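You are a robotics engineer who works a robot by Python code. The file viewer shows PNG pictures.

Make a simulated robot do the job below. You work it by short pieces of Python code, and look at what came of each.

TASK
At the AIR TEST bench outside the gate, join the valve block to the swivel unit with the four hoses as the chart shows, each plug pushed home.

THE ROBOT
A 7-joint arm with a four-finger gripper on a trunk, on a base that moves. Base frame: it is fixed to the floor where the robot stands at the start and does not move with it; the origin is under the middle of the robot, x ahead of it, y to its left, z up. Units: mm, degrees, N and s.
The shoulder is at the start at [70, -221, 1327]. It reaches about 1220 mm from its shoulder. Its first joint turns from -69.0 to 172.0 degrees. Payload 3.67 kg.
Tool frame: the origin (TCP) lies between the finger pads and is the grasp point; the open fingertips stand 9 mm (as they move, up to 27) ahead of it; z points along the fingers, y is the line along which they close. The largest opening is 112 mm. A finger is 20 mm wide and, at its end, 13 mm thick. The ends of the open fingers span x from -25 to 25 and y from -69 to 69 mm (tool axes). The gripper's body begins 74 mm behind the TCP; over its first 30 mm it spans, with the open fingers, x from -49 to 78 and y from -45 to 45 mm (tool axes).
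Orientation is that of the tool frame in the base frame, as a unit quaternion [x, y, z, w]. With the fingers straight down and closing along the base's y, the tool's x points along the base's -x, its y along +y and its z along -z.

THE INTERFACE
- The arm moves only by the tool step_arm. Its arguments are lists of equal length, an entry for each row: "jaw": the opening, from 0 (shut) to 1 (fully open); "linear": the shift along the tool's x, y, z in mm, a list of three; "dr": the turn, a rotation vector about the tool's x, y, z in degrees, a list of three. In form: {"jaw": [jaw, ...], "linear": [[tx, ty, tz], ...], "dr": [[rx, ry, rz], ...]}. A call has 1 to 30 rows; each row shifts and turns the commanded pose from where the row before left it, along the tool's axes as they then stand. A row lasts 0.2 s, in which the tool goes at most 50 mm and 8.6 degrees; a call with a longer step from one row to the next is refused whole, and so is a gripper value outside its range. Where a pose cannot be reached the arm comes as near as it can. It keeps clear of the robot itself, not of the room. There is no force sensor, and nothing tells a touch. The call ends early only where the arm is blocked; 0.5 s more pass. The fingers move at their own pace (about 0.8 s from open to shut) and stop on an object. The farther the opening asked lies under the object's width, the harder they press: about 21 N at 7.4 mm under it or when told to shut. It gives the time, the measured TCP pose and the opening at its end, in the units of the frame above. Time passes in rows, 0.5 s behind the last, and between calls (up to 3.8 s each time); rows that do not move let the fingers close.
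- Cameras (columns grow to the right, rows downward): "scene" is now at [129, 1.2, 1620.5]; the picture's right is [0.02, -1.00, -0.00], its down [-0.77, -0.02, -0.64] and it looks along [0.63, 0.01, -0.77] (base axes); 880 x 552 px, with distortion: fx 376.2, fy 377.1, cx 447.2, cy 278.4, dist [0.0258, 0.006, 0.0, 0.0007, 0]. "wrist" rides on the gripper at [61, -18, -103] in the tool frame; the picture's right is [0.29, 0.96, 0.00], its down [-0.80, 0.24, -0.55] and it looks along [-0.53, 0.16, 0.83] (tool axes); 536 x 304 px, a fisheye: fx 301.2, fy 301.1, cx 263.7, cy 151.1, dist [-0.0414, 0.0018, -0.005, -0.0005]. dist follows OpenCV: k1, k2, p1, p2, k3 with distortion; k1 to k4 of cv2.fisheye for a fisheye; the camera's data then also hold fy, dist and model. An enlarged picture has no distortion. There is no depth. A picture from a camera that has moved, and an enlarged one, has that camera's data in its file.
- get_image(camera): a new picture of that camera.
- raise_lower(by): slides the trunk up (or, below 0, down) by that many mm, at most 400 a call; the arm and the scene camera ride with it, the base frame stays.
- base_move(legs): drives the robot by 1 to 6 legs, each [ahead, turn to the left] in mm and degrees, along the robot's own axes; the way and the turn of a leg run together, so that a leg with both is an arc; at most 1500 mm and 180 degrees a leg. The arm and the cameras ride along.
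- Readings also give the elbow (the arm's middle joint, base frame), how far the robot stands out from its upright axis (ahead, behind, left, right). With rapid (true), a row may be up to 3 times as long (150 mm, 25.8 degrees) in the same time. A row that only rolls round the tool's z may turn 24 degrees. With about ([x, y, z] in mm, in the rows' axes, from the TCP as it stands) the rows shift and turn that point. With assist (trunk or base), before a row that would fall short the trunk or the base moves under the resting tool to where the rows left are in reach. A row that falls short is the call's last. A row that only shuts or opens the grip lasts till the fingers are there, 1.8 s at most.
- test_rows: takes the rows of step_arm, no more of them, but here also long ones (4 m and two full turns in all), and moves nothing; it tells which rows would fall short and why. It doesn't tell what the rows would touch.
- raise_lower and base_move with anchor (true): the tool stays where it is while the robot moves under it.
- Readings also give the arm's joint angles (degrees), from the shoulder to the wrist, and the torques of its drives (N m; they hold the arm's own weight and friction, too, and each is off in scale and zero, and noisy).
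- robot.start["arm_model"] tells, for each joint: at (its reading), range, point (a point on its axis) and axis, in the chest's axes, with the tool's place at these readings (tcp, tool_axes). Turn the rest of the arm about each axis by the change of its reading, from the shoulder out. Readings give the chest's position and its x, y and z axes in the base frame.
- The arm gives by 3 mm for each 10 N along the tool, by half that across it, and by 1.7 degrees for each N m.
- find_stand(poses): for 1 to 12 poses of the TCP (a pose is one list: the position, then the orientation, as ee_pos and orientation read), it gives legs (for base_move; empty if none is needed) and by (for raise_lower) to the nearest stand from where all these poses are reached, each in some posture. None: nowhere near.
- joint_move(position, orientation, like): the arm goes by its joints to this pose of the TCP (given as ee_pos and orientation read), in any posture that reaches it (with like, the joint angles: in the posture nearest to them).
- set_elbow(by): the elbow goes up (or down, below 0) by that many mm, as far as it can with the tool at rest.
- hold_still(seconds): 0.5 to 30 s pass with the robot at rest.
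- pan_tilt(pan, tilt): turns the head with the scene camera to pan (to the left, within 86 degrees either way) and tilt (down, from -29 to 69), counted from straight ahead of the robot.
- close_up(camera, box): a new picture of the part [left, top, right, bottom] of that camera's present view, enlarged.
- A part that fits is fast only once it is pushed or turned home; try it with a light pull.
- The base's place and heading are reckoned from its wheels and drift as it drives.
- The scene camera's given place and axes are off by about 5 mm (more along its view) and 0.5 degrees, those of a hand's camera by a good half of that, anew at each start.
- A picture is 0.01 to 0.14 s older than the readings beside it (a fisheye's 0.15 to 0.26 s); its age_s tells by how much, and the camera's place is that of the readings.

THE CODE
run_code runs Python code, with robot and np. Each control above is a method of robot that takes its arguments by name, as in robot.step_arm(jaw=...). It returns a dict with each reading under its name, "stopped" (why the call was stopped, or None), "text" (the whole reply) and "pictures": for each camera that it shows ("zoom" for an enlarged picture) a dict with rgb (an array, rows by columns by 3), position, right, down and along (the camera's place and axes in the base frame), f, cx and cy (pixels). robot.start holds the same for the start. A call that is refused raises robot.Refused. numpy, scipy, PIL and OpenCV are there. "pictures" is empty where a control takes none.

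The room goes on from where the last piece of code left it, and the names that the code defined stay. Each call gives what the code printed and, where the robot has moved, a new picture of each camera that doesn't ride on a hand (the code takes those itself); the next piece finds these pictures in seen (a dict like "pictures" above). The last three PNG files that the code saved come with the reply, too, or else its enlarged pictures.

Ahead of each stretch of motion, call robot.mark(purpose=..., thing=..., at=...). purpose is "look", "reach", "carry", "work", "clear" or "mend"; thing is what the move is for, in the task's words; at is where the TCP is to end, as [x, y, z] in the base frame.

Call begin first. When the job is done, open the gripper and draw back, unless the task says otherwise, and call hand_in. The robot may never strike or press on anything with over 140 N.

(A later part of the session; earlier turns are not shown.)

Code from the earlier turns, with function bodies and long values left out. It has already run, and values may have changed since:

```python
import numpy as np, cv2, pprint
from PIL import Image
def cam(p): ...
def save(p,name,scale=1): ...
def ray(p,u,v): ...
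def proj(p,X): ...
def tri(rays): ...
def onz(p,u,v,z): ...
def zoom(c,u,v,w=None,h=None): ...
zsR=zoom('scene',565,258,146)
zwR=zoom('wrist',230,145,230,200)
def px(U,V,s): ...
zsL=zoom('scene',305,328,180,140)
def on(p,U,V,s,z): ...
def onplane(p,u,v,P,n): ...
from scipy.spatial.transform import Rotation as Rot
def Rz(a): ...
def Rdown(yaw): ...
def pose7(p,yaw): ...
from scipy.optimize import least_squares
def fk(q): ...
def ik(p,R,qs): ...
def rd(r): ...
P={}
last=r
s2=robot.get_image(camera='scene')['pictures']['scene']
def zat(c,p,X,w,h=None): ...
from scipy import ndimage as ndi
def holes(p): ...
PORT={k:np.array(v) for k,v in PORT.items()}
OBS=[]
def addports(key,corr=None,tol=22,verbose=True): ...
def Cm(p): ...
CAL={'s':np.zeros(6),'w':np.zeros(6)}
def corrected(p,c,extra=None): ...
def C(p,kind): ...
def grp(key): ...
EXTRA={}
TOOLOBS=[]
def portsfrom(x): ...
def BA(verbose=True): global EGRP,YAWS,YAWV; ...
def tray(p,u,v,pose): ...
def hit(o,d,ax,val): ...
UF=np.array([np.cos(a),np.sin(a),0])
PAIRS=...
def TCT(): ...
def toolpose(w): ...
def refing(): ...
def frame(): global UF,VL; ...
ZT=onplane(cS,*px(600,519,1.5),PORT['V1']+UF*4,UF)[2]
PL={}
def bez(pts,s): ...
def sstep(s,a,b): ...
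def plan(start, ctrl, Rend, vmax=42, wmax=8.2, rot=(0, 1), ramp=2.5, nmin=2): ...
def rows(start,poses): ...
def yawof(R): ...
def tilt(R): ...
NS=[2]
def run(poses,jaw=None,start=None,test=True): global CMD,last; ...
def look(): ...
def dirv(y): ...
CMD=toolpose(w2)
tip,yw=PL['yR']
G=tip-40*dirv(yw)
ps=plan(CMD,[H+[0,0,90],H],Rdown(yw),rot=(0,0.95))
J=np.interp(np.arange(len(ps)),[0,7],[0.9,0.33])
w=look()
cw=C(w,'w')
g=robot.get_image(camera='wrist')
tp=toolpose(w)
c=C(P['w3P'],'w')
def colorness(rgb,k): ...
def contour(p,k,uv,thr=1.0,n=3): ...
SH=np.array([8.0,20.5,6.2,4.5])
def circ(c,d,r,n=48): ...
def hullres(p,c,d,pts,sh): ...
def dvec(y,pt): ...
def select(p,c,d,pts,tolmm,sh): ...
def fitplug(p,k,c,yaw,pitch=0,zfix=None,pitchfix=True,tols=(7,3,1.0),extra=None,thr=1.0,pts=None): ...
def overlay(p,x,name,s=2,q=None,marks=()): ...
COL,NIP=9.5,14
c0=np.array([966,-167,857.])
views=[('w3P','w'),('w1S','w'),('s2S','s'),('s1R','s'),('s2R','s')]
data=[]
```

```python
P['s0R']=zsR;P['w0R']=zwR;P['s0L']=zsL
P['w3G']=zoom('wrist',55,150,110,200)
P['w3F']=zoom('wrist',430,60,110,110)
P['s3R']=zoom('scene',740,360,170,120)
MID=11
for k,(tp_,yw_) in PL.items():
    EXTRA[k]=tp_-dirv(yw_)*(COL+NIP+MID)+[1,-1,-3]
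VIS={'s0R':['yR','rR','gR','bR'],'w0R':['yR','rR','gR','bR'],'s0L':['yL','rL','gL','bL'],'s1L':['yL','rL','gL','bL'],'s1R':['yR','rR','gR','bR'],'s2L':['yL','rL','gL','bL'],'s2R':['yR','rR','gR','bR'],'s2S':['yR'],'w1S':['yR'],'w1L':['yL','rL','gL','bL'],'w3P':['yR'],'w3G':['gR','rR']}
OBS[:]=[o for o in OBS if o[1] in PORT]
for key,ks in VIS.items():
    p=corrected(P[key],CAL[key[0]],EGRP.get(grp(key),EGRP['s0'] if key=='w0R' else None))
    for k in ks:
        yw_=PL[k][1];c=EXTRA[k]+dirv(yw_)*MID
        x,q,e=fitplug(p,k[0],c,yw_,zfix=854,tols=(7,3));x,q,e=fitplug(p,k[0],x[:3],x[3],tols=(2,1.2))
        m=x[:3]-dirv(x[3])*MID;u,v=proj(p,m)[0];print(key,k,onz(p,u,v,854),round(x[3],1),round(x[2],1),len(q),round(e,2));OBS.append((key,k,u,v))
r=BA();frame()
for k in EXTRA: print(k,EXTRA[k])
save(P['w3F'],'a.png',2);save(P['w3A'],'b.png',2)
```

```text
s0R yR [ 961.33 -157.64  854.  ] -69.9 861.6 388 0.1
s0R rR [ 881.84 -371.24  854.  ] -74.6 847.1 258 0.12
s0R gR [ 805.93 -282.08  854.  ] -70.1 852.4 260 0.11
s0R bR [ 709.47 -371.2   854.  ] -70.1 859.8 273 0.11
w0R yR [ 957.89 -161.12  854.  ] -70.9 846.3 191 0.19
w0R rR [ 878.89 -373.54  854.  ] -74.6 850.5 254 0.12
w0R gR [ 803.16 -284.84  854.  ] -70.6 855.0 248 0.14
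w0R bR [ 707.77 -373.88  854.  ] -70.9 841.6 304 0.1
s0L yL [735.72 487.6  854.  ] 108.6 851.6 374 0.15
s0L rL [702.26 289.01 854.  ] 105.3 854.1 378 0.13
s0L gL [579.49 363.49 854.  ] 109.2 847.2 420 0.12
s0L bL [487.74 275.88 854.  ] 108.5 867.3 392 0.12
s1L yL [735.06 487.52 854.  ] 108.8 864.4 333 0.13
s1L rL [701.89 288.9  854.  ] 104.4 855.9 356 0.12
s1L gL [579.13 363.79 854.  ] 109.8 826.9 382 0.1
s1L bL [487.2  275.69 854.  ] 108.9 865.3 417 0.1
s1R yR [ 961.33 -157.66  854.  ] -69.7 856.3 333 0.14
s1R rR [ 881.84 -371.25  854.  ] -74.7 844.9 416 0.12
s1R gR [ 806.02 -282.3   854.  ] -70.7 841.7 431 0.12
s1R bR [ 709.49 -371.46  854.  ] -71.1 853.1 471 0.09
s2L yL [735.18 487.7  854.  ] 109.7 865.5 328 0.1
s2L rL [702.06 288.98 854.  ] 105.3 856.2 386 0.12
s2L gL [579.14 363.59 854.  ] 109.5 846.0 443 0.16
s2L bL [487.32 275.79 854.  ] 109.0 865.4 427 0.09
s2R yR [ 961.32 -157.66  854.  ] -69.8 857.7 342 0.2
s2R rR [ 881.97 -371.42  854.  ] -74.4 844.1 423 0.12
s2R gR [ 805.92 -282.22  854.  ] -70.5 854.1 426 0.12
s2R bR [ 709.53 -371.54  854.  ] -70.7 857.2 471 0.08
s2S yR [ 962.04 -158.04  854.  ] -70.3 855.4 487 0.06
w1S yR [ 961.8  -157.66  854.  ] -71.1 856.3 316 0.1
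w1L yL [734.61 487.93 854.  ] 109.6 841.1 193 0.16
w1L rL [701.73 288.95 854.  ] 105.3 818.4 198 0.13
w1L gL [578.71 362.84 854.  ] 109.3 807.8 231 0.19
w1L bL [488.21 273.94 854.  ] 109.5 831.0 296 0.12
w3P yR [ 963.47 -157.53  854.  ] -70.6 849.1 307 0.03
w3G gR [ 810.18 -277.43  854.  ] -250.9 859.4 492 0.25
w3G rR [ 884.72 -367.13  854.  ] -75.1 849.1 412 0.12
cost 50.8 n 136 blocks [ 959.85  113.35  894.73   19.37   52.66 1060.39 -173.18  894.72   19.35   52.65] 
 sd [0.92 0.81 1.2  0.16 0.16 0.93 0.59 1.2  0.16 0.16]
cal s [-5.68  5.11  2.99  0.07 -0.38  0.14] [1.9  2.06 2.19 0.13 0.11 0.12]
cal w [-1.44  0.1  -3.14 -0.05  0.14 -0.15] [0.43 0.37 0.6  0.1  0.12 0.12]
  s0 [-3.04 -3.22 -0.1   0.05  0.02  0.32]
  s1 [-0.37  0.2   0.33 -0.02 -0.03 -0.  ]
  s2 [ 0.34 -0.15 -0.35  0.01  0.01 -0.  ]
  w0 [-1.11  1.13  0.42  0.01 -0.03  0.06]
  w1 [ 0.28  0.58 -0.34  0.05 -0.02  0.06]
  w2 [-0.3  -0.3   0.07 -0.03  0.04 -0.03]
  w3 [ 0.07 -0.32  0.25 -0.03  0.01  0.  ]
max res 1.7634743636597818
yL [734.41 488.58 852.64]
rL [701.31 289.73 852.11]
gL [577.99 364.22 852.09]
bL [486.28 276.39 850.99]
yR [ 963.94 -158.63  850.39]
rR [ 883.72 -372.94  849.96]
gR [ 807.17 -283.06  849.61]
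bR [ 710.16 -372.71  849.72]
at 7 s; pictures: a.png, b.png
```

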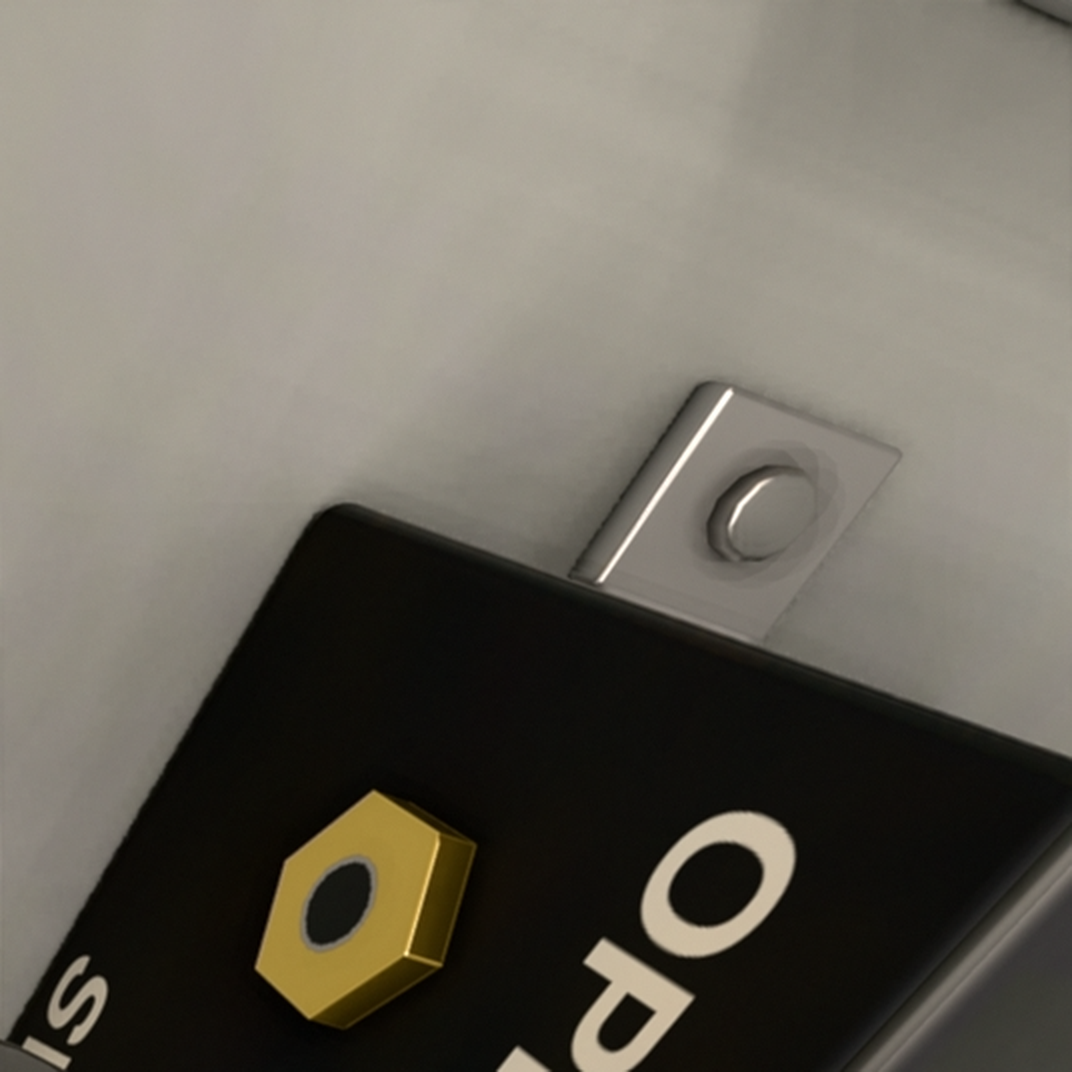

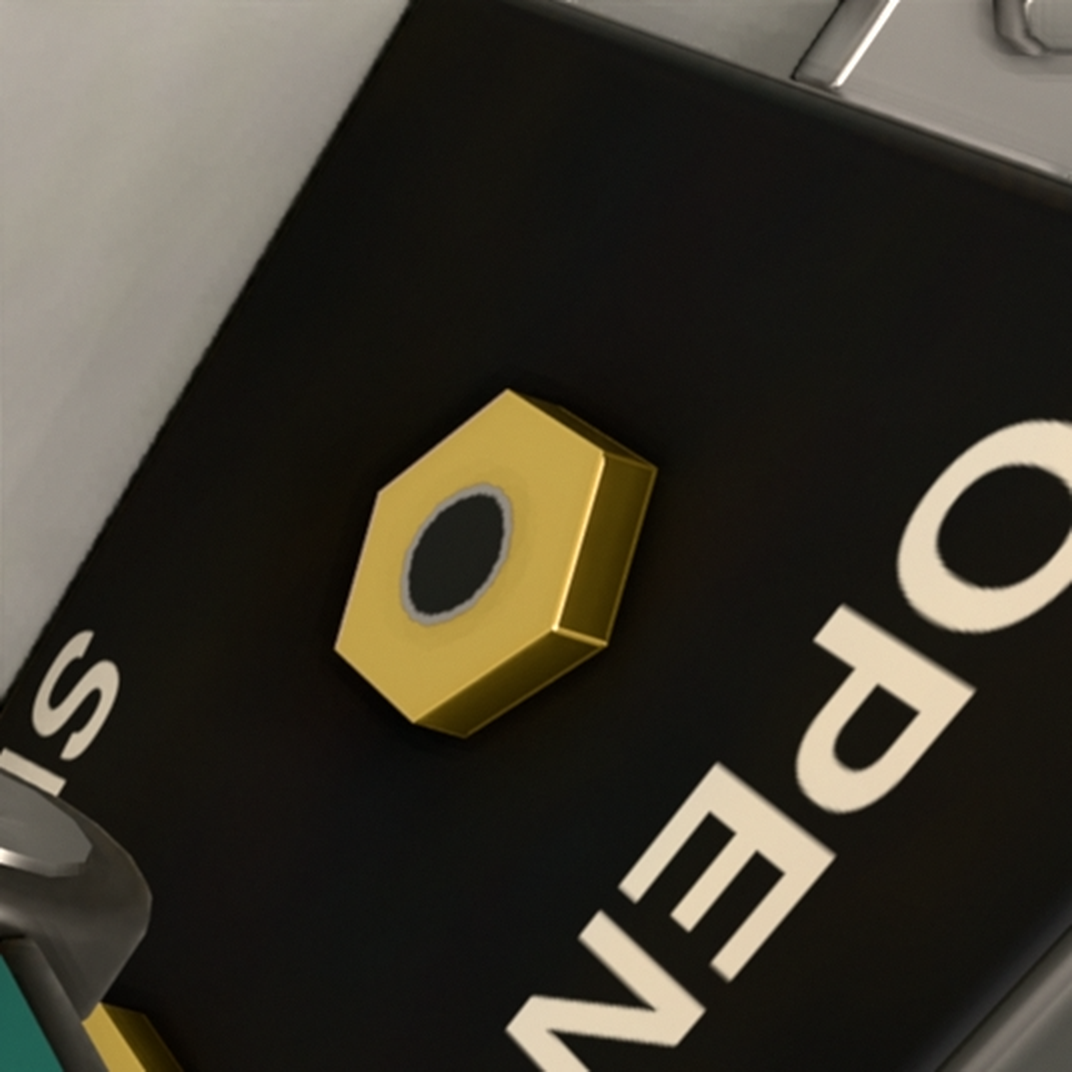

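```python
COL,NIP=10,15.3
OBS[:]=[o for o in OBS if not(o[0]=='w3G' and o[1]=='gR')]
r=BA(False);frame();print({k:round(v[2],1) for k,v in EXTRA.items()},PORT['S1'])
c=C(P['w3A'],'w');S1=np.array(onplane(c,227.6,276.8,PORT['S1'],UF))
for t in [0.5,0.8]:
    hx=np.array([onplane(c,*px(*q,2),S1+UF*t,UF) for q in [(507,390),(603,456),(554,629),(413,720),(335,649),(381,491)]]);print(t,hx.mean(0)-S1,np.linalg.norm(hx-hx.mean(0),axis=1))
print('hex thick',(tri([ray(c,*px(607,645,2)),(hx[2],UF)])[0]-hx[2])@UF)
print('disc',[np.linalg.norm(onplane(c,*px(*q,2),S1,UF)-S1).round(2) for q in [(480,491),(432,616),(483,484),(430,623)]])
ZP=850.5;ZG=871.5
p=C(P['w3P'],'w');x,q,e=fitplug(p,'y',np.array([968,-169,850.]),-70.6,tols=(2,1));print(x,e)
x[:3]=onz(p,*proj(p,x[:3])[0],ZP);print(x)
tp=toolpose(P['w3']);print('ring in tool',tp[1].T@(x[:3]-tp[0]))
G=x[:3]-17.5*dirv(x[3]);G[2]=ZG
cur=(tp[0],tp[1]);print(G,G-tp[0],rd(last)[0])
```

```text
{'yL': np.float64(852.4), 'rL': np.float64(852.2), 'gL': np.float64(852.0), 'bL': np.float64(850.9), 'yR': np.float64(850.6), 'rR': np.float64(850.3), 'gR': np.float64(851.1), 'bR': np.float64(850.9)} [1034.23  -98.7   894.81]
0.5 [ 0.5   0.09 -0.08] [11.55 11.42 11.57 11.36 11.56 11.45]
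0.8 [ 0.81  0.1  -0.48] [11.58 11.45 11.6  11.4  11.59 11.48]
hex thick 3.947908138490022
disc [np.float64(4.33), np.float64(4.29), np.float64(4.81), np.float64(4.77)]
[ 967.95 -169.15  848.74  -70.62   -0.  ] 0.02871894415434823
[ 967.53 -168.54  850.5   -70.62   -0.  ]
ring in tool [-14.53   0.33  80.62]
[ 961.72 -152.04  871.5 ] [ -0.93   2.91 -59.63] [ 961.6 -157.   932.2]
at 7 s; pictures: none, as the robot has not moved
```

```python
G[2]=872
robot.mark(purpose='reach',thing='yellow hose, right plug',at=list(map(float,G)))
st=toolpose(P['w3'])
run(plan(st,[G+[0,0,25],G],Rdown(x[3]),vmax=22,ramp=2),start=st,test=False)
w=look();cw=C(w,'w');n=NS[0]
P['w%dP'%n]=zat('wrist',cw,x[:3],170,170)
p=C(P['w%dP'%n],'w');x2,q,e=fitplug(p,'y',x[:3],x[3],tols=(4,2,1));tp=toolpose(w)
print(x2,e,len(q),'ring in tool',tp[1].T@(x2[:3]-tp[0]))
overlay(p,x2,'a.png')
zs=zat('scene',C(s2,'s'),x[:3]+[0,0,15],146);save(zs,'b.png',1.5)
```

```text
rows 5 stopped None t 8.6 pos [ 960.6 -154.1  877.4] err [-1.12 -2.06  5.4 ] yaw -70.21 tilt [0.07 0.09] gap 37.0
 q [125.7, 4.1, -21.0, 101.0, 30.8, -29.4, 46.4] tq [45.64, -8.76, 0.88, -7.79, -0.41, -0.49, 0.4]
w4 tool by cam [ 961.72 -154.03  877.59] -70.28 [-0.    0.03]
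[ 966.44 -169.4   855.34  -70.08   -0.  ] 0.07449204126761405 268 ring in tool [-16.07  -0.74  22.25]
at 9 s; pictures: scene, a.png, b.png
```

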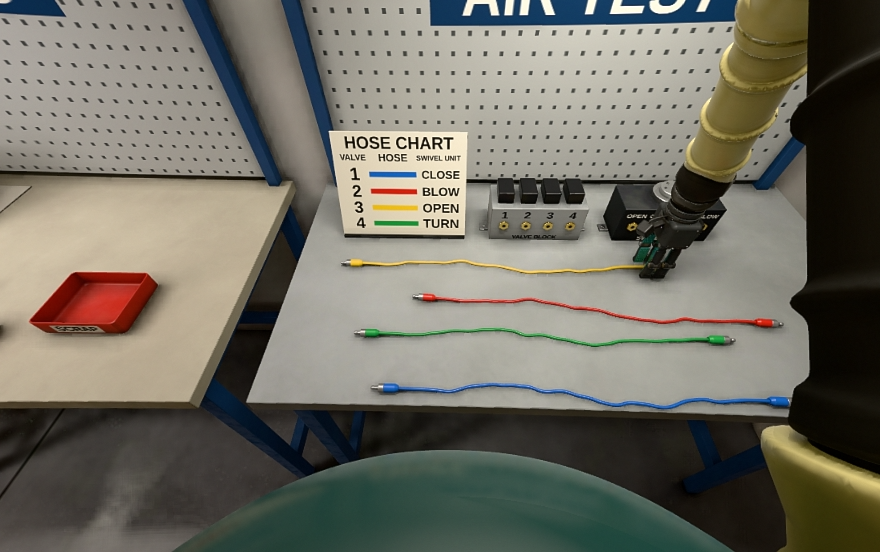

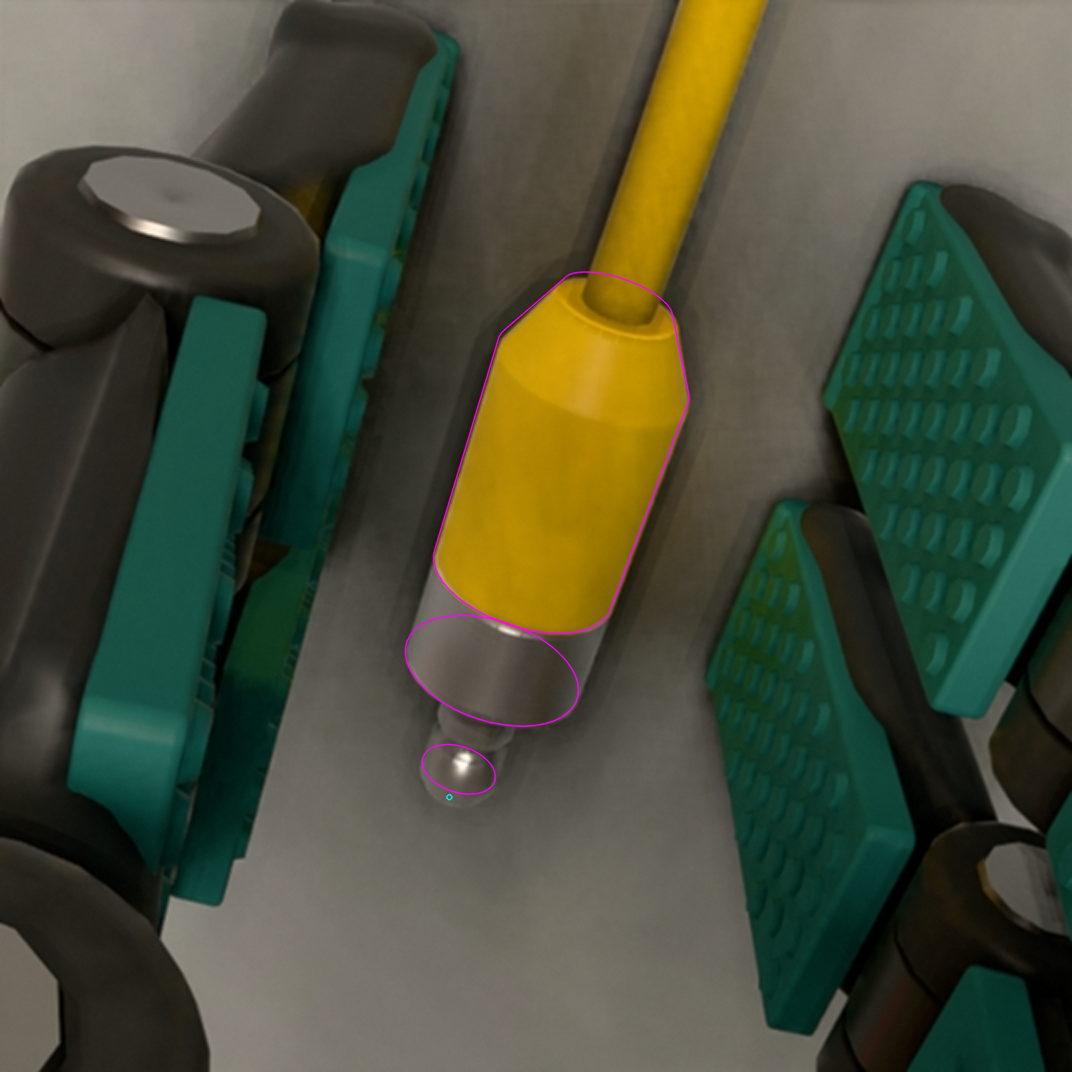

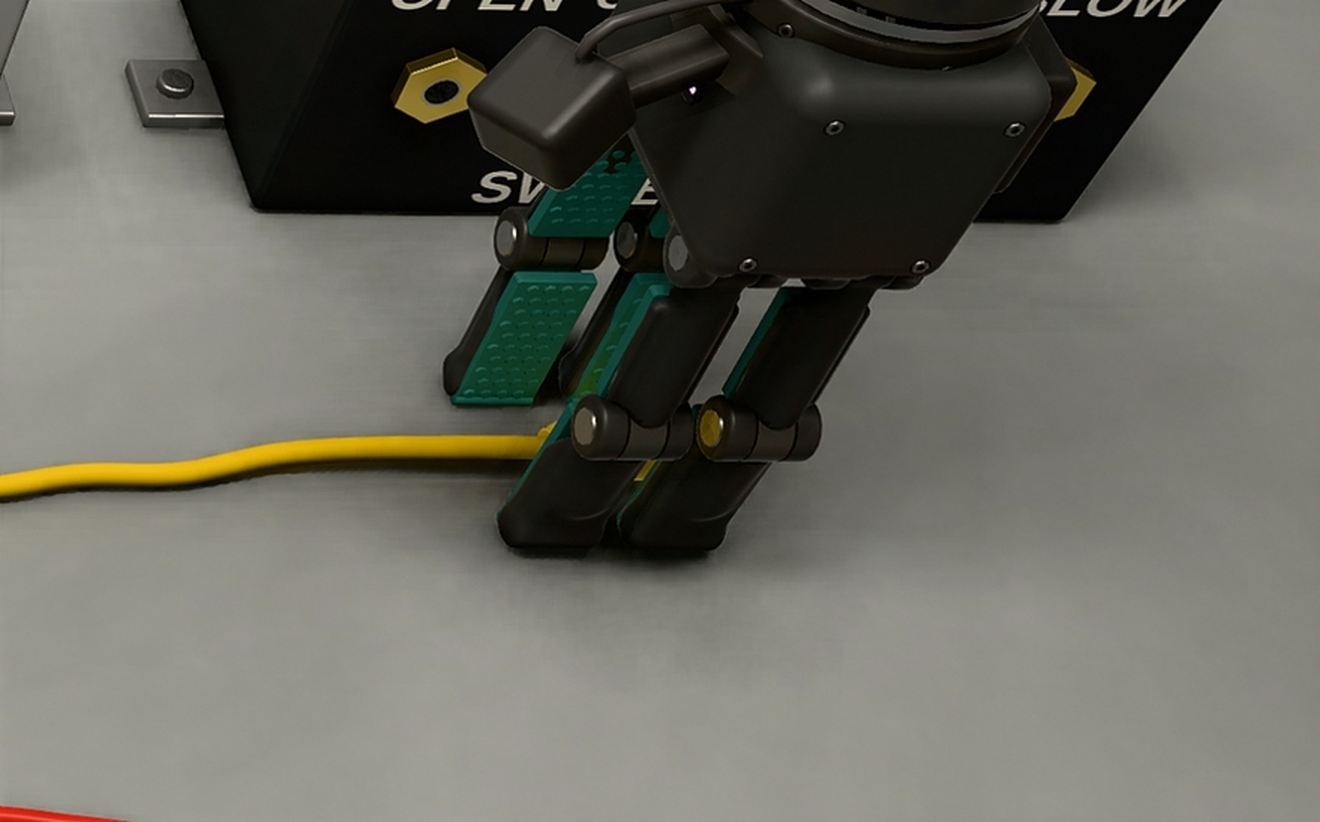

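```python
w=P['w4'];cw=C(w,'w');save(w,'w.png',2)
P['w4A']=zat('wrist',cw,PORT['S1'],110,110);addports('w4A',lambda p:C(p,'w'))
P['w4G']=zoom('wrist',55,200,110,200)
save(P['w4A'],'a.png',2)
tp=toolpose(w);c=C(P['w4P'],'w')
for q,X in [((912,183),24.9),((823,397),5.1),((781,502),-5.1),((706,680),-25)]: print(q,hit(*tray(c,*px(*q,2),tp),1,18.5),hit(*tray(c,*px(*q,2),tp),0,X))
print(hit(*tray(c,*px(459,48,2),tp),0,24.7))
print(last['text'])
zs=zat('scene',C(s2,'s'),[962,-154,860],80);save(zs,'b.png',1.5)
```

```text
w4A S1 210.5 271.8 2339 1.58
(912, 183) [24.99 18.5  25.48] [24.9  18.6  25.81]
(823, 397) [ 6.24 18.5  24.98] [ 5.1  19.31 27.69]
(781, 502) [-3.7  18.5  24.25] [-5.1  19.35 27.07]
(706, 680) [-22.88  18.5   24.  ] [-25.    19.49  27.29]
[ 24.7  -17.57  25.62]
t: 8.6
ee_pos: [960.6, -154.1, 877.4]
orientation: [0.575, 0.818, 0.0, -0.001]
finger_gap: 37.0
joint angles: [125.7, 4.1, -21.0, 101.0, 30.8, -29.4, 46.4]
joint torques: [45.64, -8.76, 0.88, -7.79, -0.41, -0.49, 0.4]
elbow: [712.7, -63.3, 1500.7]
joints allow a turn about the tool's z of: [150.0, -290.0]
trunk travel left (down, up): [-675.0, 165.0]
robot x, y, heading: [140.8, 24.2, 19.4]
stands out: [785.0, 280.0, 300.0, 509.0]
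chest position: [139.7, 23.3, 1226.6]
chest axes: [[0.9432, 0.3323, 0.0003], [-0.3323, 0.9432, 0.0], [-0.0003, -0.0002, 1.0]]
head pan, tilt: [1.2, 50.6]
at 9 s; pictures: w.png, a.png, b.png
```

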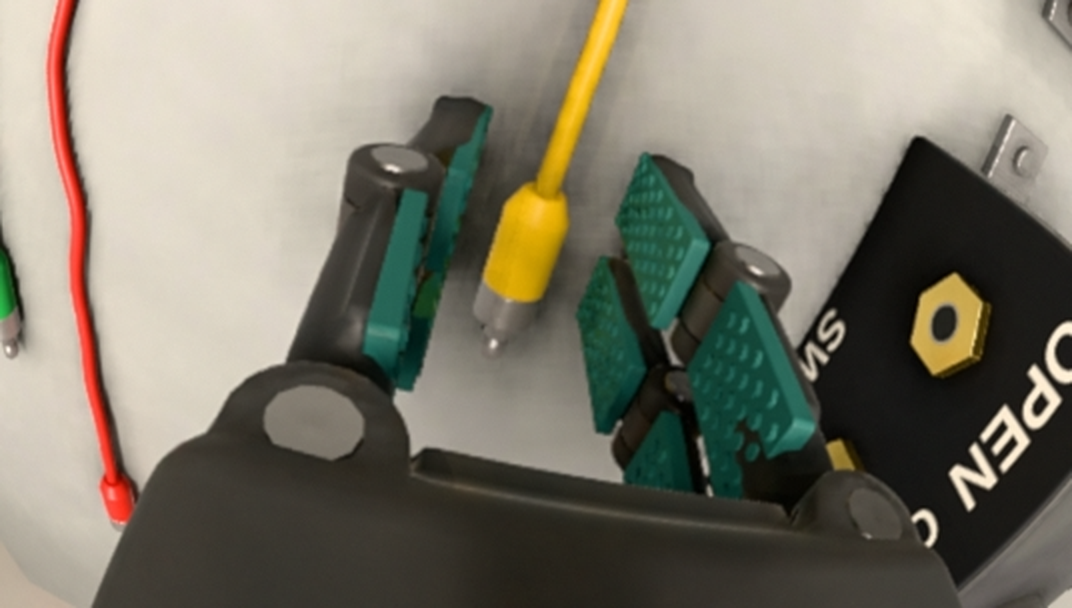

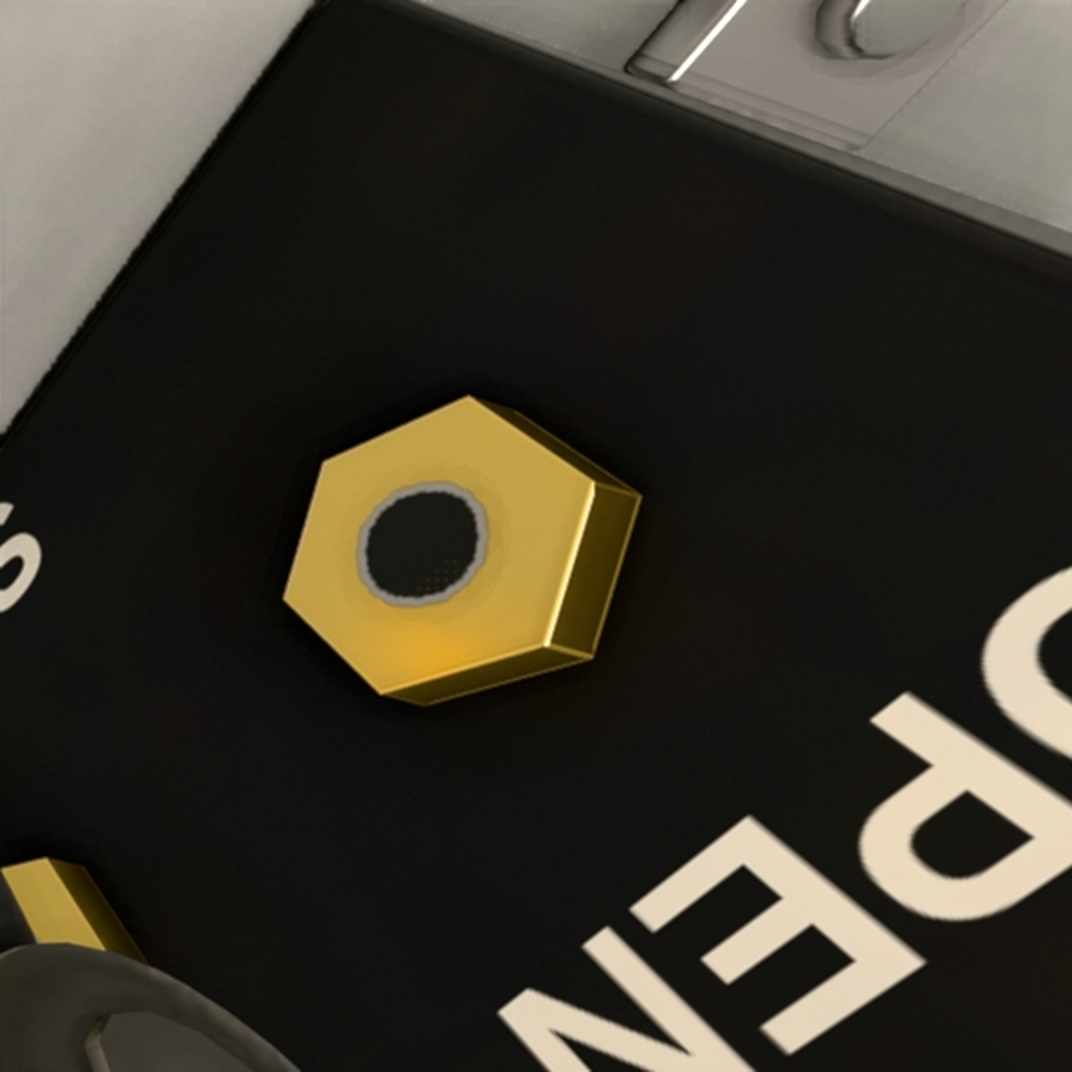

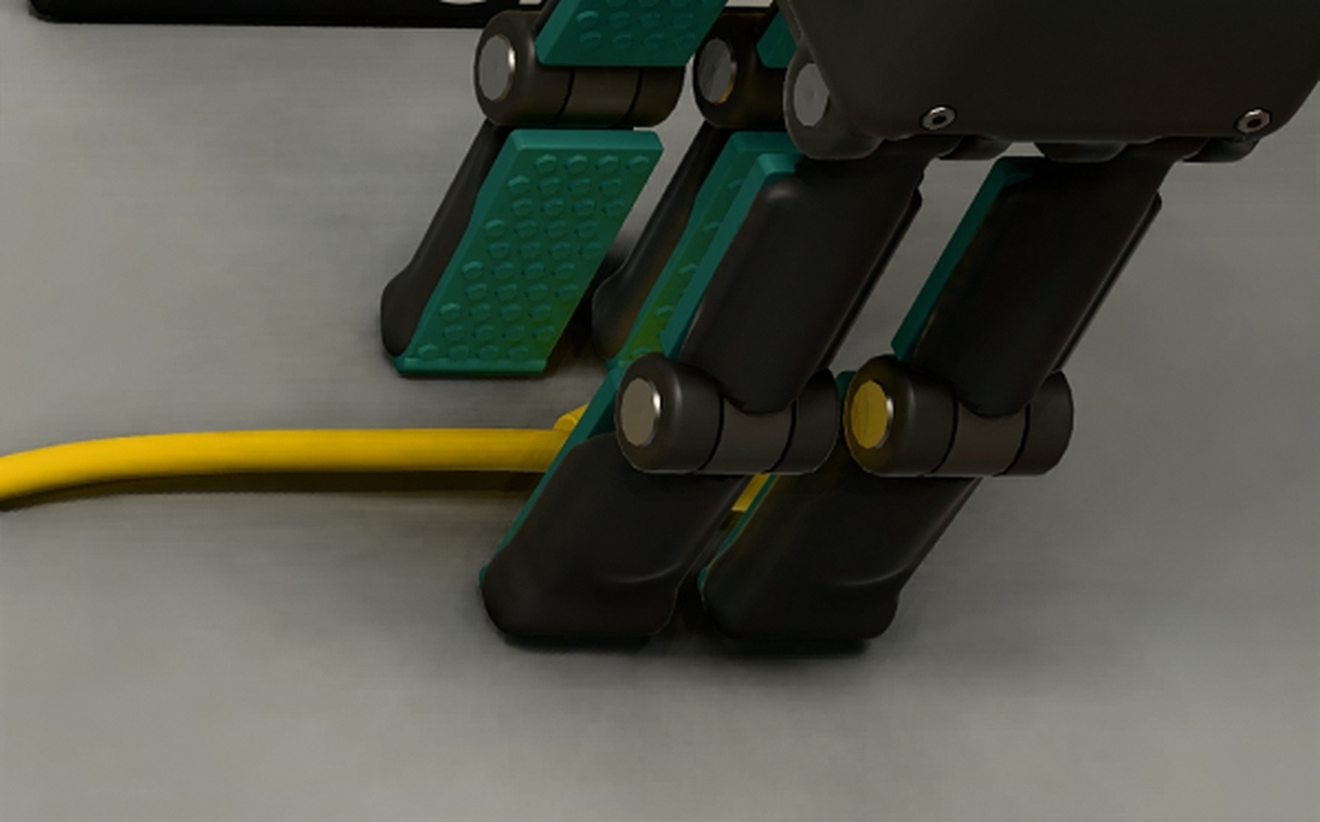

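```python
c3=C(P['w3A'],'w');c4=C(P['w4A'],'w')
pairs={'hexA':((507,390),(469,396)),'hexB':((603,456),(594,481)),'hexC':((554,629),(547,645)),'hexD':((413,720),(381,694)),'hexE':((335,649),(284,600)),'hexF':((381,491),(323,462)),'E1':((718,762),(750,815)),'E2':((836,857),(927,963)),'E3':((728,982),(789,1056)),'N1':((505,1029),(497,1013)),'foot':((792,77),(626,68)),'disc':((455.7,554.1),(421.5,544.1))}
for k,(a,b) in pairs.items():
    X,e=tri([ray(c3,*px(*a,2)),ray(c4,*px(*b,2))]);print(k,X,e,round(X@UF,1))
p3=C(P['w3P'],'w');p4=C(P['w4P'],'w')
xa,_,_=fitplug(p3,'y',np.array([968,-169,850.]),-70.6,tols=(2,1));xb,_,_=fitplug(p4,'y',x2[:3],-70.6,tols=(2,1))
print(xa,xb)
X,e=tri([ray(p3,*proj(p3,xa[:3])[0]),ray(p4,*proj(p4,xb[:3])[0])]);print('ring',X,e,np.linalg.norm(X-p3['position'])/np.linalg.norm(xa[:3]-p3['position']),np.linalg.norm(X-p4['position'])/np.linalg.norm(xb[:3]-p4['position']))
for k in ['w3P','w4P','w3A','w4A']: print(k,P[k]['f'],P[k]['cx'],P[k]['cy'],P[k]['position'])
# joints -> tool by the arm model
for q,ch in [([154.0,6.1,-7.3,120.5,-4.2,-33.0,-5.8],0),([130.2,2.2,-23.3,102.2,30.0,-33.8,47.5],0),([125.7,4.1,-21.0,101.0,30.8,-29.4,46.4],0)]:
    print(Rz(19.4)@fk(np.array(q))[0]+[140,23.3,1226.6])
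```

```text
hexA [1027.55  -89.75  893.88] [0.43, 0.43] 939.6
hexB [1028.03  -89.78  904.72] [0.34, 0.34] 940.1
hexC [1030.17  -98.84  911.31] [0.47, 0.47] 939.1
hexD [1032.62 -107.92  906.34] [0.55, 0.55] 938.4
hexE [1033.08 -108.02  894.98] [0.54, 0.54] 938.8
hexF [1030.69  -98.83  888.41] [0.58, 0.58] 939.6
E1 [1033.87  -98.8   924.32] [0.46, 0.46] 942.6
E2 [1033.69  -98.87  934.94] [0.45, 0.45] 942.4
E3 [1036.03 -106.75  935.21] [0.46, 0.46] 942.0
N1 [1039.62 -117.02  924.82] [0.52, 0.52] 942.0
foot [1055.74  -56.55  849.71] [0.18, 0.18] 977.2
disc [1029.82  -98.98  900.11] [0.48, 0.48] 938.7
[ 967.95 -169.15  848.74  -70.62   -0.  ] [ 966.44 -169.4   855.34  -70.08   -0.  ]
ring [ 963.26 -163.55  866.05] [0.67, 0.67] 0.9085473502037278 0.9170741201840619
w3P 1144.8 296.4 490.8 [ 924.9 -104.4 1035.4]
w4P 880.8 281.2 317.4 [ 923.5 -103.8  981.8]
w3A 1134.0 -463.2 486.4 [ 924.9 -104.4 1035.4]
w4A 720.1 -404.3 240.9 [ 923.5 -103.8  981.8]
[ 827.99  -66.4  1071.07]
[ 960.85 -155.84  933.26]
[ 961.33 -152.45  877.78]
at 9 s; pictures: none, as the robot has not moved
```

```python
def refine(key,U,V,s=2): return px(U,V,s)
for k,(a,b) in pairs.items():
    if k in('E1','E2','E3','N1','foot'):
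        EXTRA[k]=tri([ray(c3,*px(*a,2)),ray(c4,*px(*b,2))])[0];OBS.append(('w3A',k,*px(*a,2)));OBS.append(('w4A',k,*px(*b,2)))
HEXO=[('w3A','S1',[pairs['hex'+c][0] for c in 'ABCDEF']),('w4A','S1',[pairs['hex'+c][1] for c in 'ABCDEF'])]
HEXO=[(k,n,[px(*q,2) for q in l]) for k,n,l in HEXO]
SIZE=[]
for key,p,xx in [('w3P',p3,xa),('w4P',p4,xb)]:
    m=xx[:3]-dirv(xx[3])*MID;SIZE.append((key,'yR',np.linalg.norm(m-p['position'])))
    if key=='w4P': OBS.append((key,'yR',*proj(p,m)[0]))
for k in ['rR']:
    p=C(P['w4G'],'w');yw_=PL[k][1]
    xx,q,e=fitplug(p,k[0],EXTRA[k]+dirv(yw_)*MID+[0,0,4],yw_,zfix=855,tols=(7,3));xx,q,e=fitplug(p,k[0],xx[:3],xx[3],tols=(2,1.2));print(xx,len(q),e);overlay(p,xx,'a.png')
    OBS.append(('w4G',k,*proj(p,xx[:3]-dirv(xx[3])*MID)[0]))
GL={'hex':11.5,'ps':1.0}
SIGW=[1.0,0.1];SIGS=[0.6,0.06]
def hexpts(c,R,uf,vl): return np.array([c+uf*0.45+R*(np.cos(t)*vl+np.sin(t)*np.array([0,0,1.])) for t in np.radians([-30,30,90,150,210,270])])
def BA(verbose=True):
    global YAWV,YAWS,EGRP
    gs=sorted({grp(o[0]) for o in OBS});ex=sorted({o[1] for o in OBS if o[1] in EXTRA})
    x0=np.r_[(PORT['V1']+PORT['V4'])/2,19.3,52.5,(PORT['S1']+PORT['S4'])/2,19.3,52.5,CAL['s'],CAL['w'],GL['hex'],GL['ps'],np.concatenate([EGRP.get(g,np.zeros(6)) for g in gs]),np.concatenate([EXTRA[e] for e in ex])]
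    def f(x,det=False):
        pts=portsfrom(x);cal={'s':x[10:16],'w':x[16:22]};E={g:x[24+6*i:30+6*i] for i,g in enumerate(gs)}
        for i,e in enumerate(ex): pts[e]=x[24+6*len(gs)+3*i:][:3]
        cs={};res=[]
        def cc(key):
            if key not in cs: cs[key]=corrected(P[key],cal[key[0]],E[grp(key)])
            return cs[key]
        for key,k,u,v in OBS: res+=list((proj(cc(key),pts[k])[0]-[u,v])/(0.35 if k in PORT else 0.8))
        a=np.radians(x[8]);uf=np.array([np.cos(a),np.sin(a),0]);vl=np.array([-np.sin(a),np.cos(a),0])
        for key,k,l in HEXO:
            d=proj(cc(key),hexpts(pts[k],x[22],uf,vl))-np.array(l);res+=list(((d-d.mean(0))/0.6).ravel())
        n=len(res)
        for key,k,rg in SIZE: res.append((np.linalg.norm(pts[k]-cc(key)['position'])/rg-x[23])/0.003)
        for key,Xt,u,v,sg,(tp,tR) in TOOLOBS:
            c=corrected(P[key],cal[key[0]]);X=tp+tR@np.array(Xt,float);o,d=ray(c,u,v);res+=list(np.cross(X-o,d)/sg)
        res+=list(cal['s']/[4,4,6,.4,.4,.4])+list(cal['w']/[2.5,2.5,3,.25,.25,.25])
        for g in gs:
            sg=SIGW if g[0]=='w' else SIGS
            res+=list(E[g]/([5,5,1,.1,.1,.5] if g[1:]=='0' else [sg[0]]*3+[sg[1]]*3))
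        res+=[(x[2]-x[7])/0.1,(x[3]-x[8])/0.3,(x[4]-x[9])/0.03]
        zs=np.array([pts[k][2] for k in ex if k in PL]);res+=list((zs-zs.mean())/0.15)
        if det: return pts,cal,E,np.array(res[:n])
        return np.array(res)
    r=least_squares(f,x0,x_scale='jac');pts,cal,E,res=f(r.x,True)
    sd=np.sqrt(np.diag(np.linalg.inv(r.jac.T@r.jac)))
    for k in PORT: PORT[k]=pts[k]
    for e in ex: EXTRA[e]=pts[e]
    CAL.update(cal);YAWV,YAWS=r.x[3],r.x[8];EGRP=E;GL['hex'],GL['ps']=r.x[22:24];frame()
    if verbose:
        print('cost',round(2*r.cost,1),'n',len(r.fun)-len(x0),'blocks',r.x[:10],'\n sd',sd[:10]);print('cal s',cal['s'],sd[10:16]);print('cal w',cal['w'],sd[16:22]);print('hex,plug scale',r.x[22:24].round(4).tolist(),sd[22:24].round(4).tolist())
        for g in gs: print(' ',g,E[g])
        print('max res',np.abs(res).max(),'plug z',EXTRA['yR'][2])
    return r
refing();r=BA()
```

```text
[ 887.36 -387.56  852.49  -74.53   -0.  ] 379 0.10211251369969898
cost 92.7 n 177 blocks [ 958.97  110.54  896.7    19.4    52.31 1059.04 -174.07  896.7    19.4    52.3 ] 
 sd [0.98 0.96 1.13 0.16 0.17 0.94 0.76 1.13 0.16 0.17]
cal s [-1.47  0.29  5.82 -0.2  -0.4   0.11] [2.05 2.02 2.4  0.11 0.11 0.13]
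cal w [-2.13  0.61 -3.74  0.06  0.04 -0.07] [0.38 0.35 0.65 0.09 0.11 0.13]
hex,plug scale [11.5111, 0.9951] [0.0635, 0.0042]
  s0 [-1.15 -1.75  0.18  0.    0.    0.36]
  s1 [-0.21  0.28  0.16 -0.01 -0.01  0.  ]
  s2 [ 0.23 -0.2  -0.28  0.02  0.02 -0.  ]
  w0 [ 1.01  1.73  0.59  0.02 -0.05  0.3 ]
  w1 [ 0.75  1.16 -0.84 -0.03  0.04  0.13]
  w2 [-0.55 -0.42 -0.01 -0.04  0.02  0.02]
  w3 [-0.76 -1.24  1.78 -0.05 -0.04  0.08]
  w4 [ 0.5   0.31 -1.39  0.01  0.02 -0.21]
max res 3.2885291013103553 plug z 853.9233369238351
at 9 s; pictures: a.png
```

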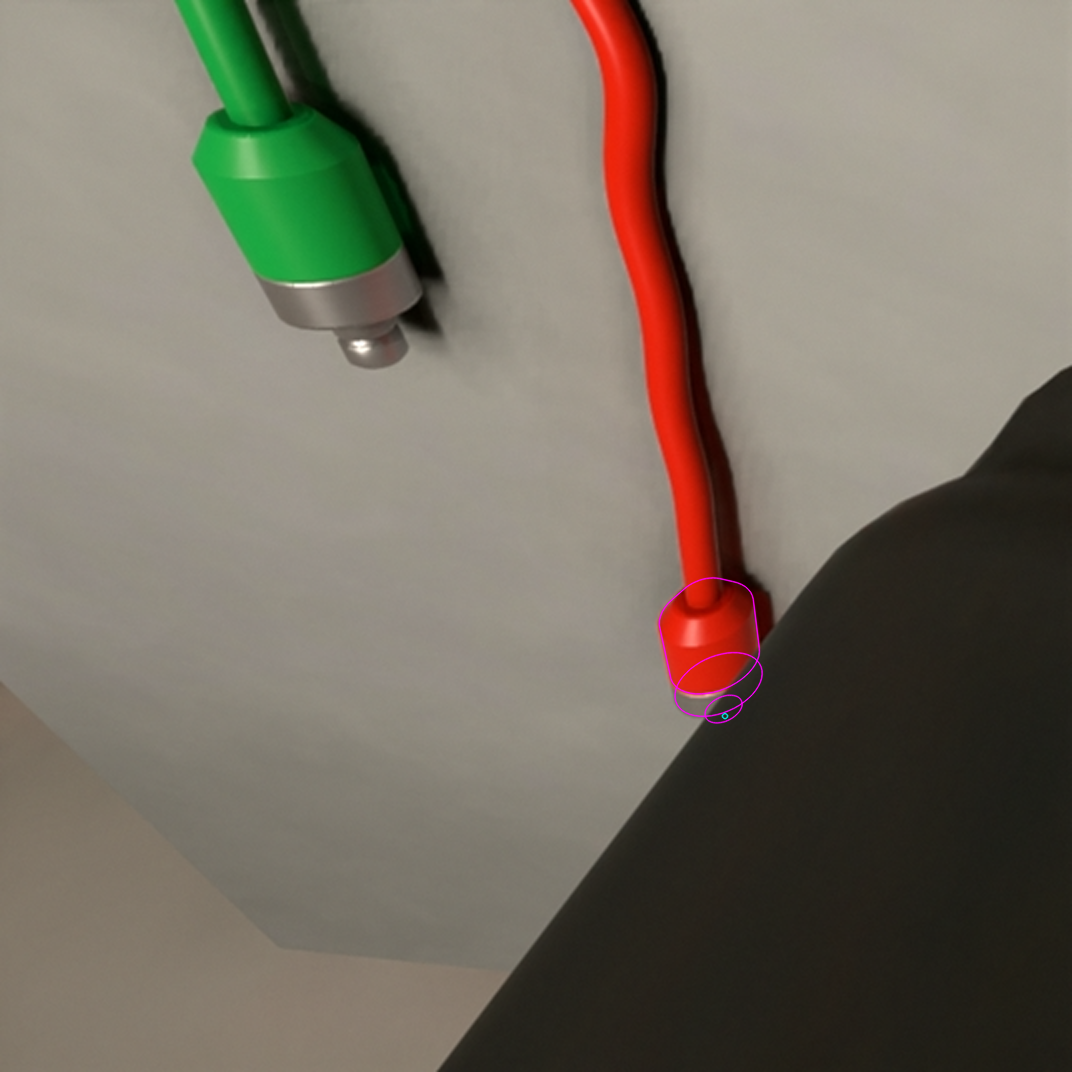

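```python
OBS[:]=[o for o in OBS if not(o[0]=='w4G')]
p=C(P['w4G'],'w');xx,q,e=fitplug(p,'g',EXTRA['gR']+dirv(-70.6)*MID,-70.6,zfix=854,tols=(7,3),thr=1.3);xx,q,e=fitplug(p,'g',xx[:3],xx[3],tols=(2,1.0),thr=1.3);print(xx,len(q),e)
OBS.append(('w4G','gR',*proj(p,xx[:3]-dirv(xx[3])*MID)[0]))
r=BA()
def inhand(key,k,guess=(-17.5,0,21),**kw):
    p=C(P[key],'w');tp=toolpose(P[key]);c=tp[0]+tp[1]@np.array(guess,float)
    x,q,e=fitplug(p,k,c,yawof(tp[1]),**kw);t=tp[1].T@(x[:3]-tp[0])
    print(key,'ring in tool',t,'dyaw',round(x[3]-yawof(tp[1]),2),'pitch',round(x[4],2),'n',len(q),'fit',round(e,3));return x,t,p
x2,t,p=inhand('w4P','y',tols=(4,2,1))
```

```text
[ 810.18 -296.63  853.87  -70.7    -0.  ] 335 0.10867398629674059
cost 90.8 n 177 blocks [ 958.99  110.58  896.51   19.4    52.32 1059.09 -174.09  896.51   19.39   52.31] 
 sd [0.98 0.96 1.13 0.16 0.17 0.94 0.76 1.13 0.16 0.17]
cal s [-1.41 -0.36  5.58 -0.24 -0.41  0.11] [2.04 1.96 2.39 0.11 0.11 0.13]
cal w [-2.15  0.68 -3.7   0.09  0.05 -0.07] [0.38 0.35 0.65 0.09 0.11 0.13]
hex,plug scale [11.524, 0.9954] [0.0637, 0.0041]
  s0 [-1.21 -1.83  0.28 -0.   -0.    0.36]
  s1 [-0.17  0.28  0.16 -0.01 -0.01  0.  ]
  s2 [ 0.21 -0.2  -0.3   0.02  0.02 -0.  ]
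  w0 [ 1.26  1.45  0.6   0.03 -0.05  0.32]
  w1 [ 0.76  1.2  -0.85 -0.02  0.03  0.12]
  w2 [-0.51 -0.41 -0.01 -0.03  0.02  0.01]
  w3 [-0.82 -1.22  1.82 -0.06 -0.04  0.06]
  w4 [ 0.47  0.23 -1.45  0.03  0.03 -0.18]
max res 3.336185072200782 plug z 853.8050215014562
w4P ring in tool [-16.25  -1.7   21.64] dyaw 0.09 pitch -0.0 n 268 fit 0.074
at 9 s; pictures: none, as the robot has not moved
```

```python
def nudge(d,n=1,jaw=None,dR=None):
    d=np.array(d,float);ps=[(CMD[0]+d*(i+1)/n,CMD[1] if dR is None else Rot.from_rotvec(np.radians(dR)*(i+1)/n).as_matrix()@CMD[1]) for i in range(n)]
    return run(ps,jaw,test=False)
nudge(CMD[1]@np.array([1.6,-1.0,-2.5]))
w=look();n=NS[0];P['w%dP'%n]=zat('wrist',C(w,'w'),x2[:3],170,170)
x2,t,p=inhand('w%dP'%n,'y',tols=(4,2,1));overlay(p,x2,'a.png')
P['w%dA'%n]=zat('wrist',C(w,'w'),PORT['S1'],110,110);addports('w%dA'%n,lambda p:C(p,'w'))
zs=zat('scene',C(s2,'s'),[962,-154,860],80);save(zs,'b.png',1.5)
```

```text
rows 1 stopped None t 9.3 pos [ 959.4 -152.3  876.1] err [-0.85 -1.44  1.6 ] yaw -70.3 tilt [0.07 0.09] gap 36.3
 q [125.8, 4.0, -21.0, 101.3, 30.9, -29.3, 46.5] tq [47.01, -9.73, 0.21, -9.34, -0.22, -0.76, 0.42]
w5 tool by cam [ 960.83 -153.18  876.39] -70.39 [-0.   -0.08]
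w5P ring in tool [-17.13  -1.34  21.49] dyaw -0.23 pitch -0.0 n 277 fit 0.064
w5A S1 202.2 260.7 2248 0.41
at 9 s; pictures: scene, a.png, b.png
```

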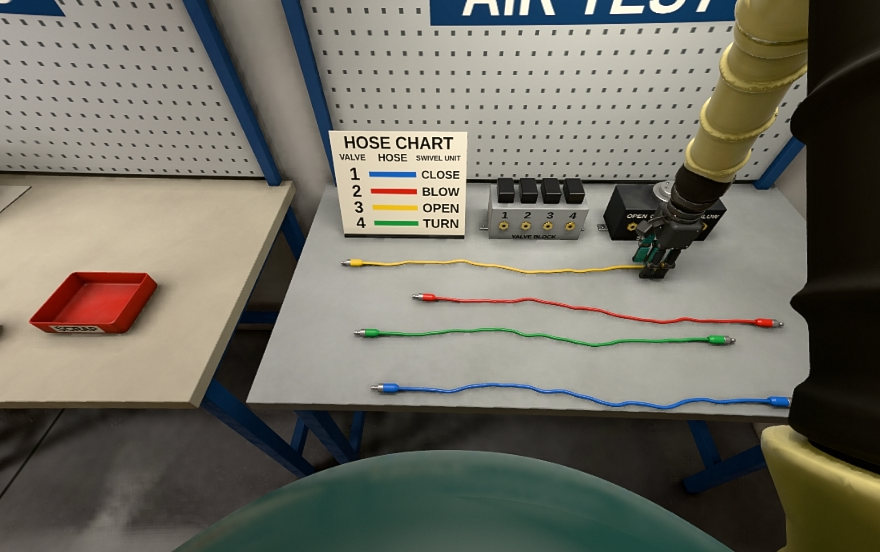

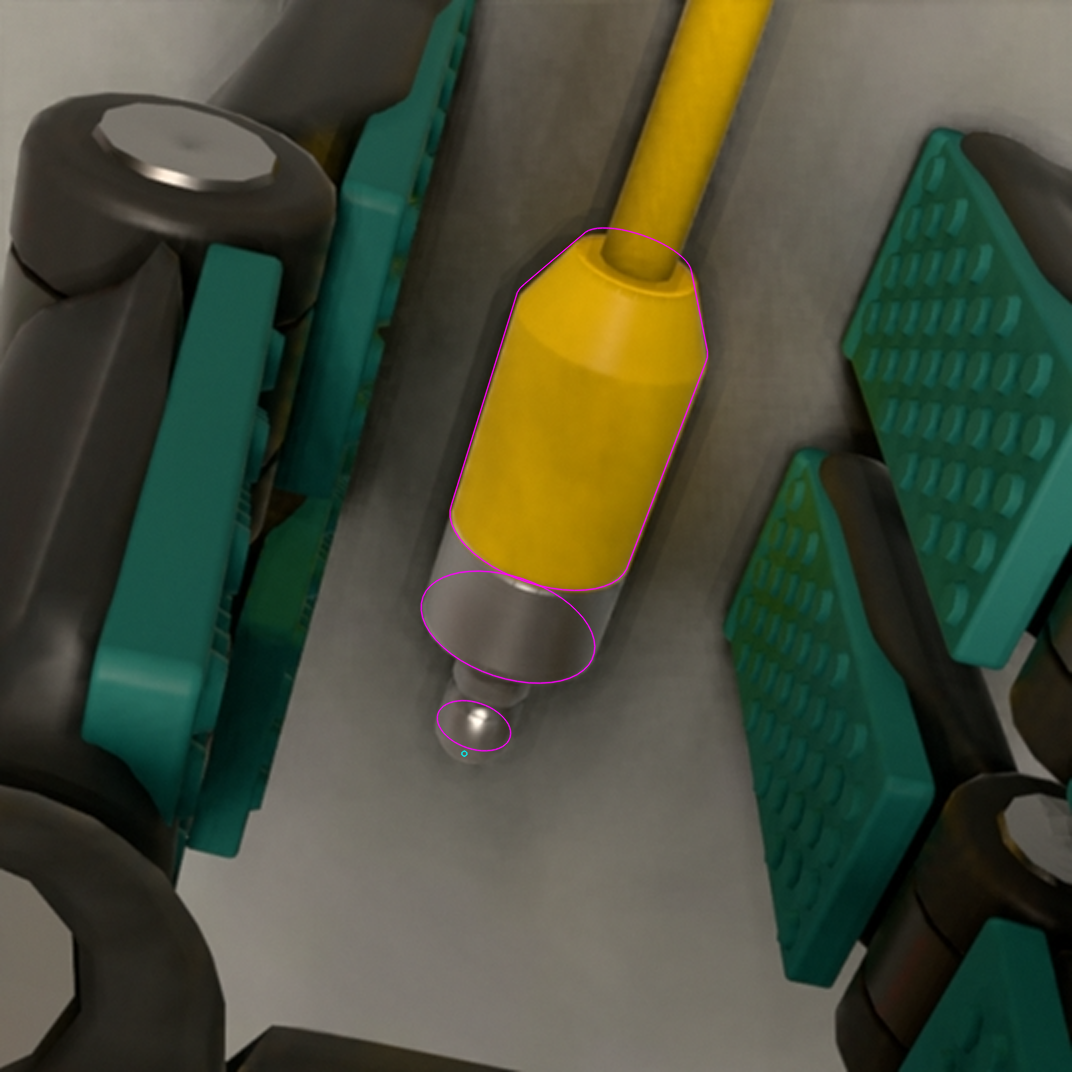

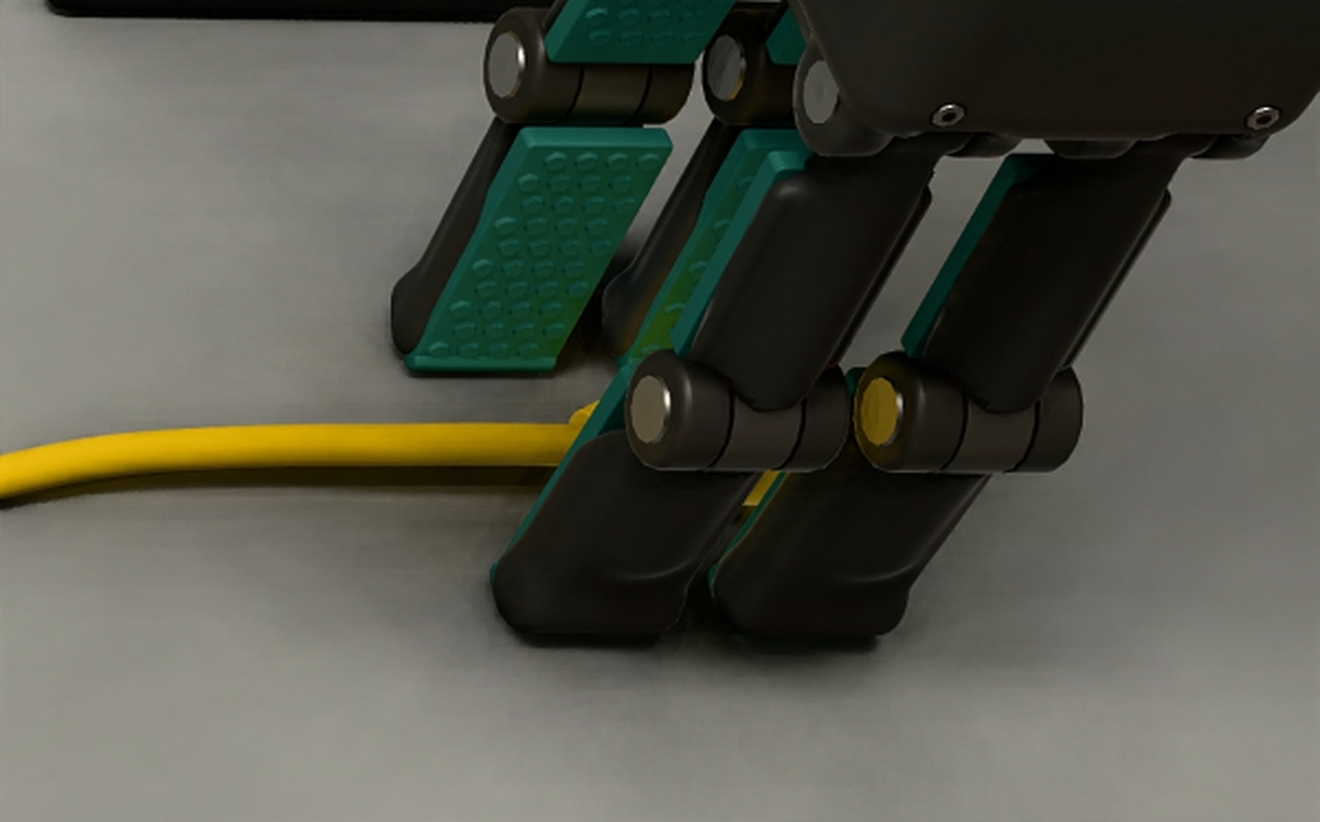

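```python
robot.mark(purpose='reach',thing='yellow hose, right plug',at=list(map(float,CMD[0])))
ps=[(CMD[0]+[0,0,0.8],CMD[1])]*2
run(ps,[0.2,0.04],test=False)
w=look();n=NS[0];P['w%dP'%n]=zat('wrist',C(w,'w'),x2[:3],170,170)
x2,t,p=inhand('w%dP'%n,'y',tols=(3,1.5,0.7));overlay(p,x2,'a.png')
zs=zat('scene',C(s2,'s'),[962,-154,860],80);save(zs,'b.png',1.5)
```

```text
rows 2 stopped None t 10.9 pos [ 958.6 -151.5  877.1] err [-1.65 -0.64  1.8 ] yaw -70.21 tilt [0.07 0.09] gap 15.9
 q [125.8, 4.0, -20.9, 101.4, 30.8, -29.2, 46.5] tq [49.45, -7.0, 1.06, -10.95, -0.56, -0.5, 0.13]
w6 tool by cam [ 960.11 -151.9   877.01] -70.15 [ 0.08 -0.01]
w6P ring in tool [-19.65   1.05  22.68] dyaw 0.07 pitch -0.0 n 284 fit 0.161
at 11 s; pictures: scene, a.png, b.png
```

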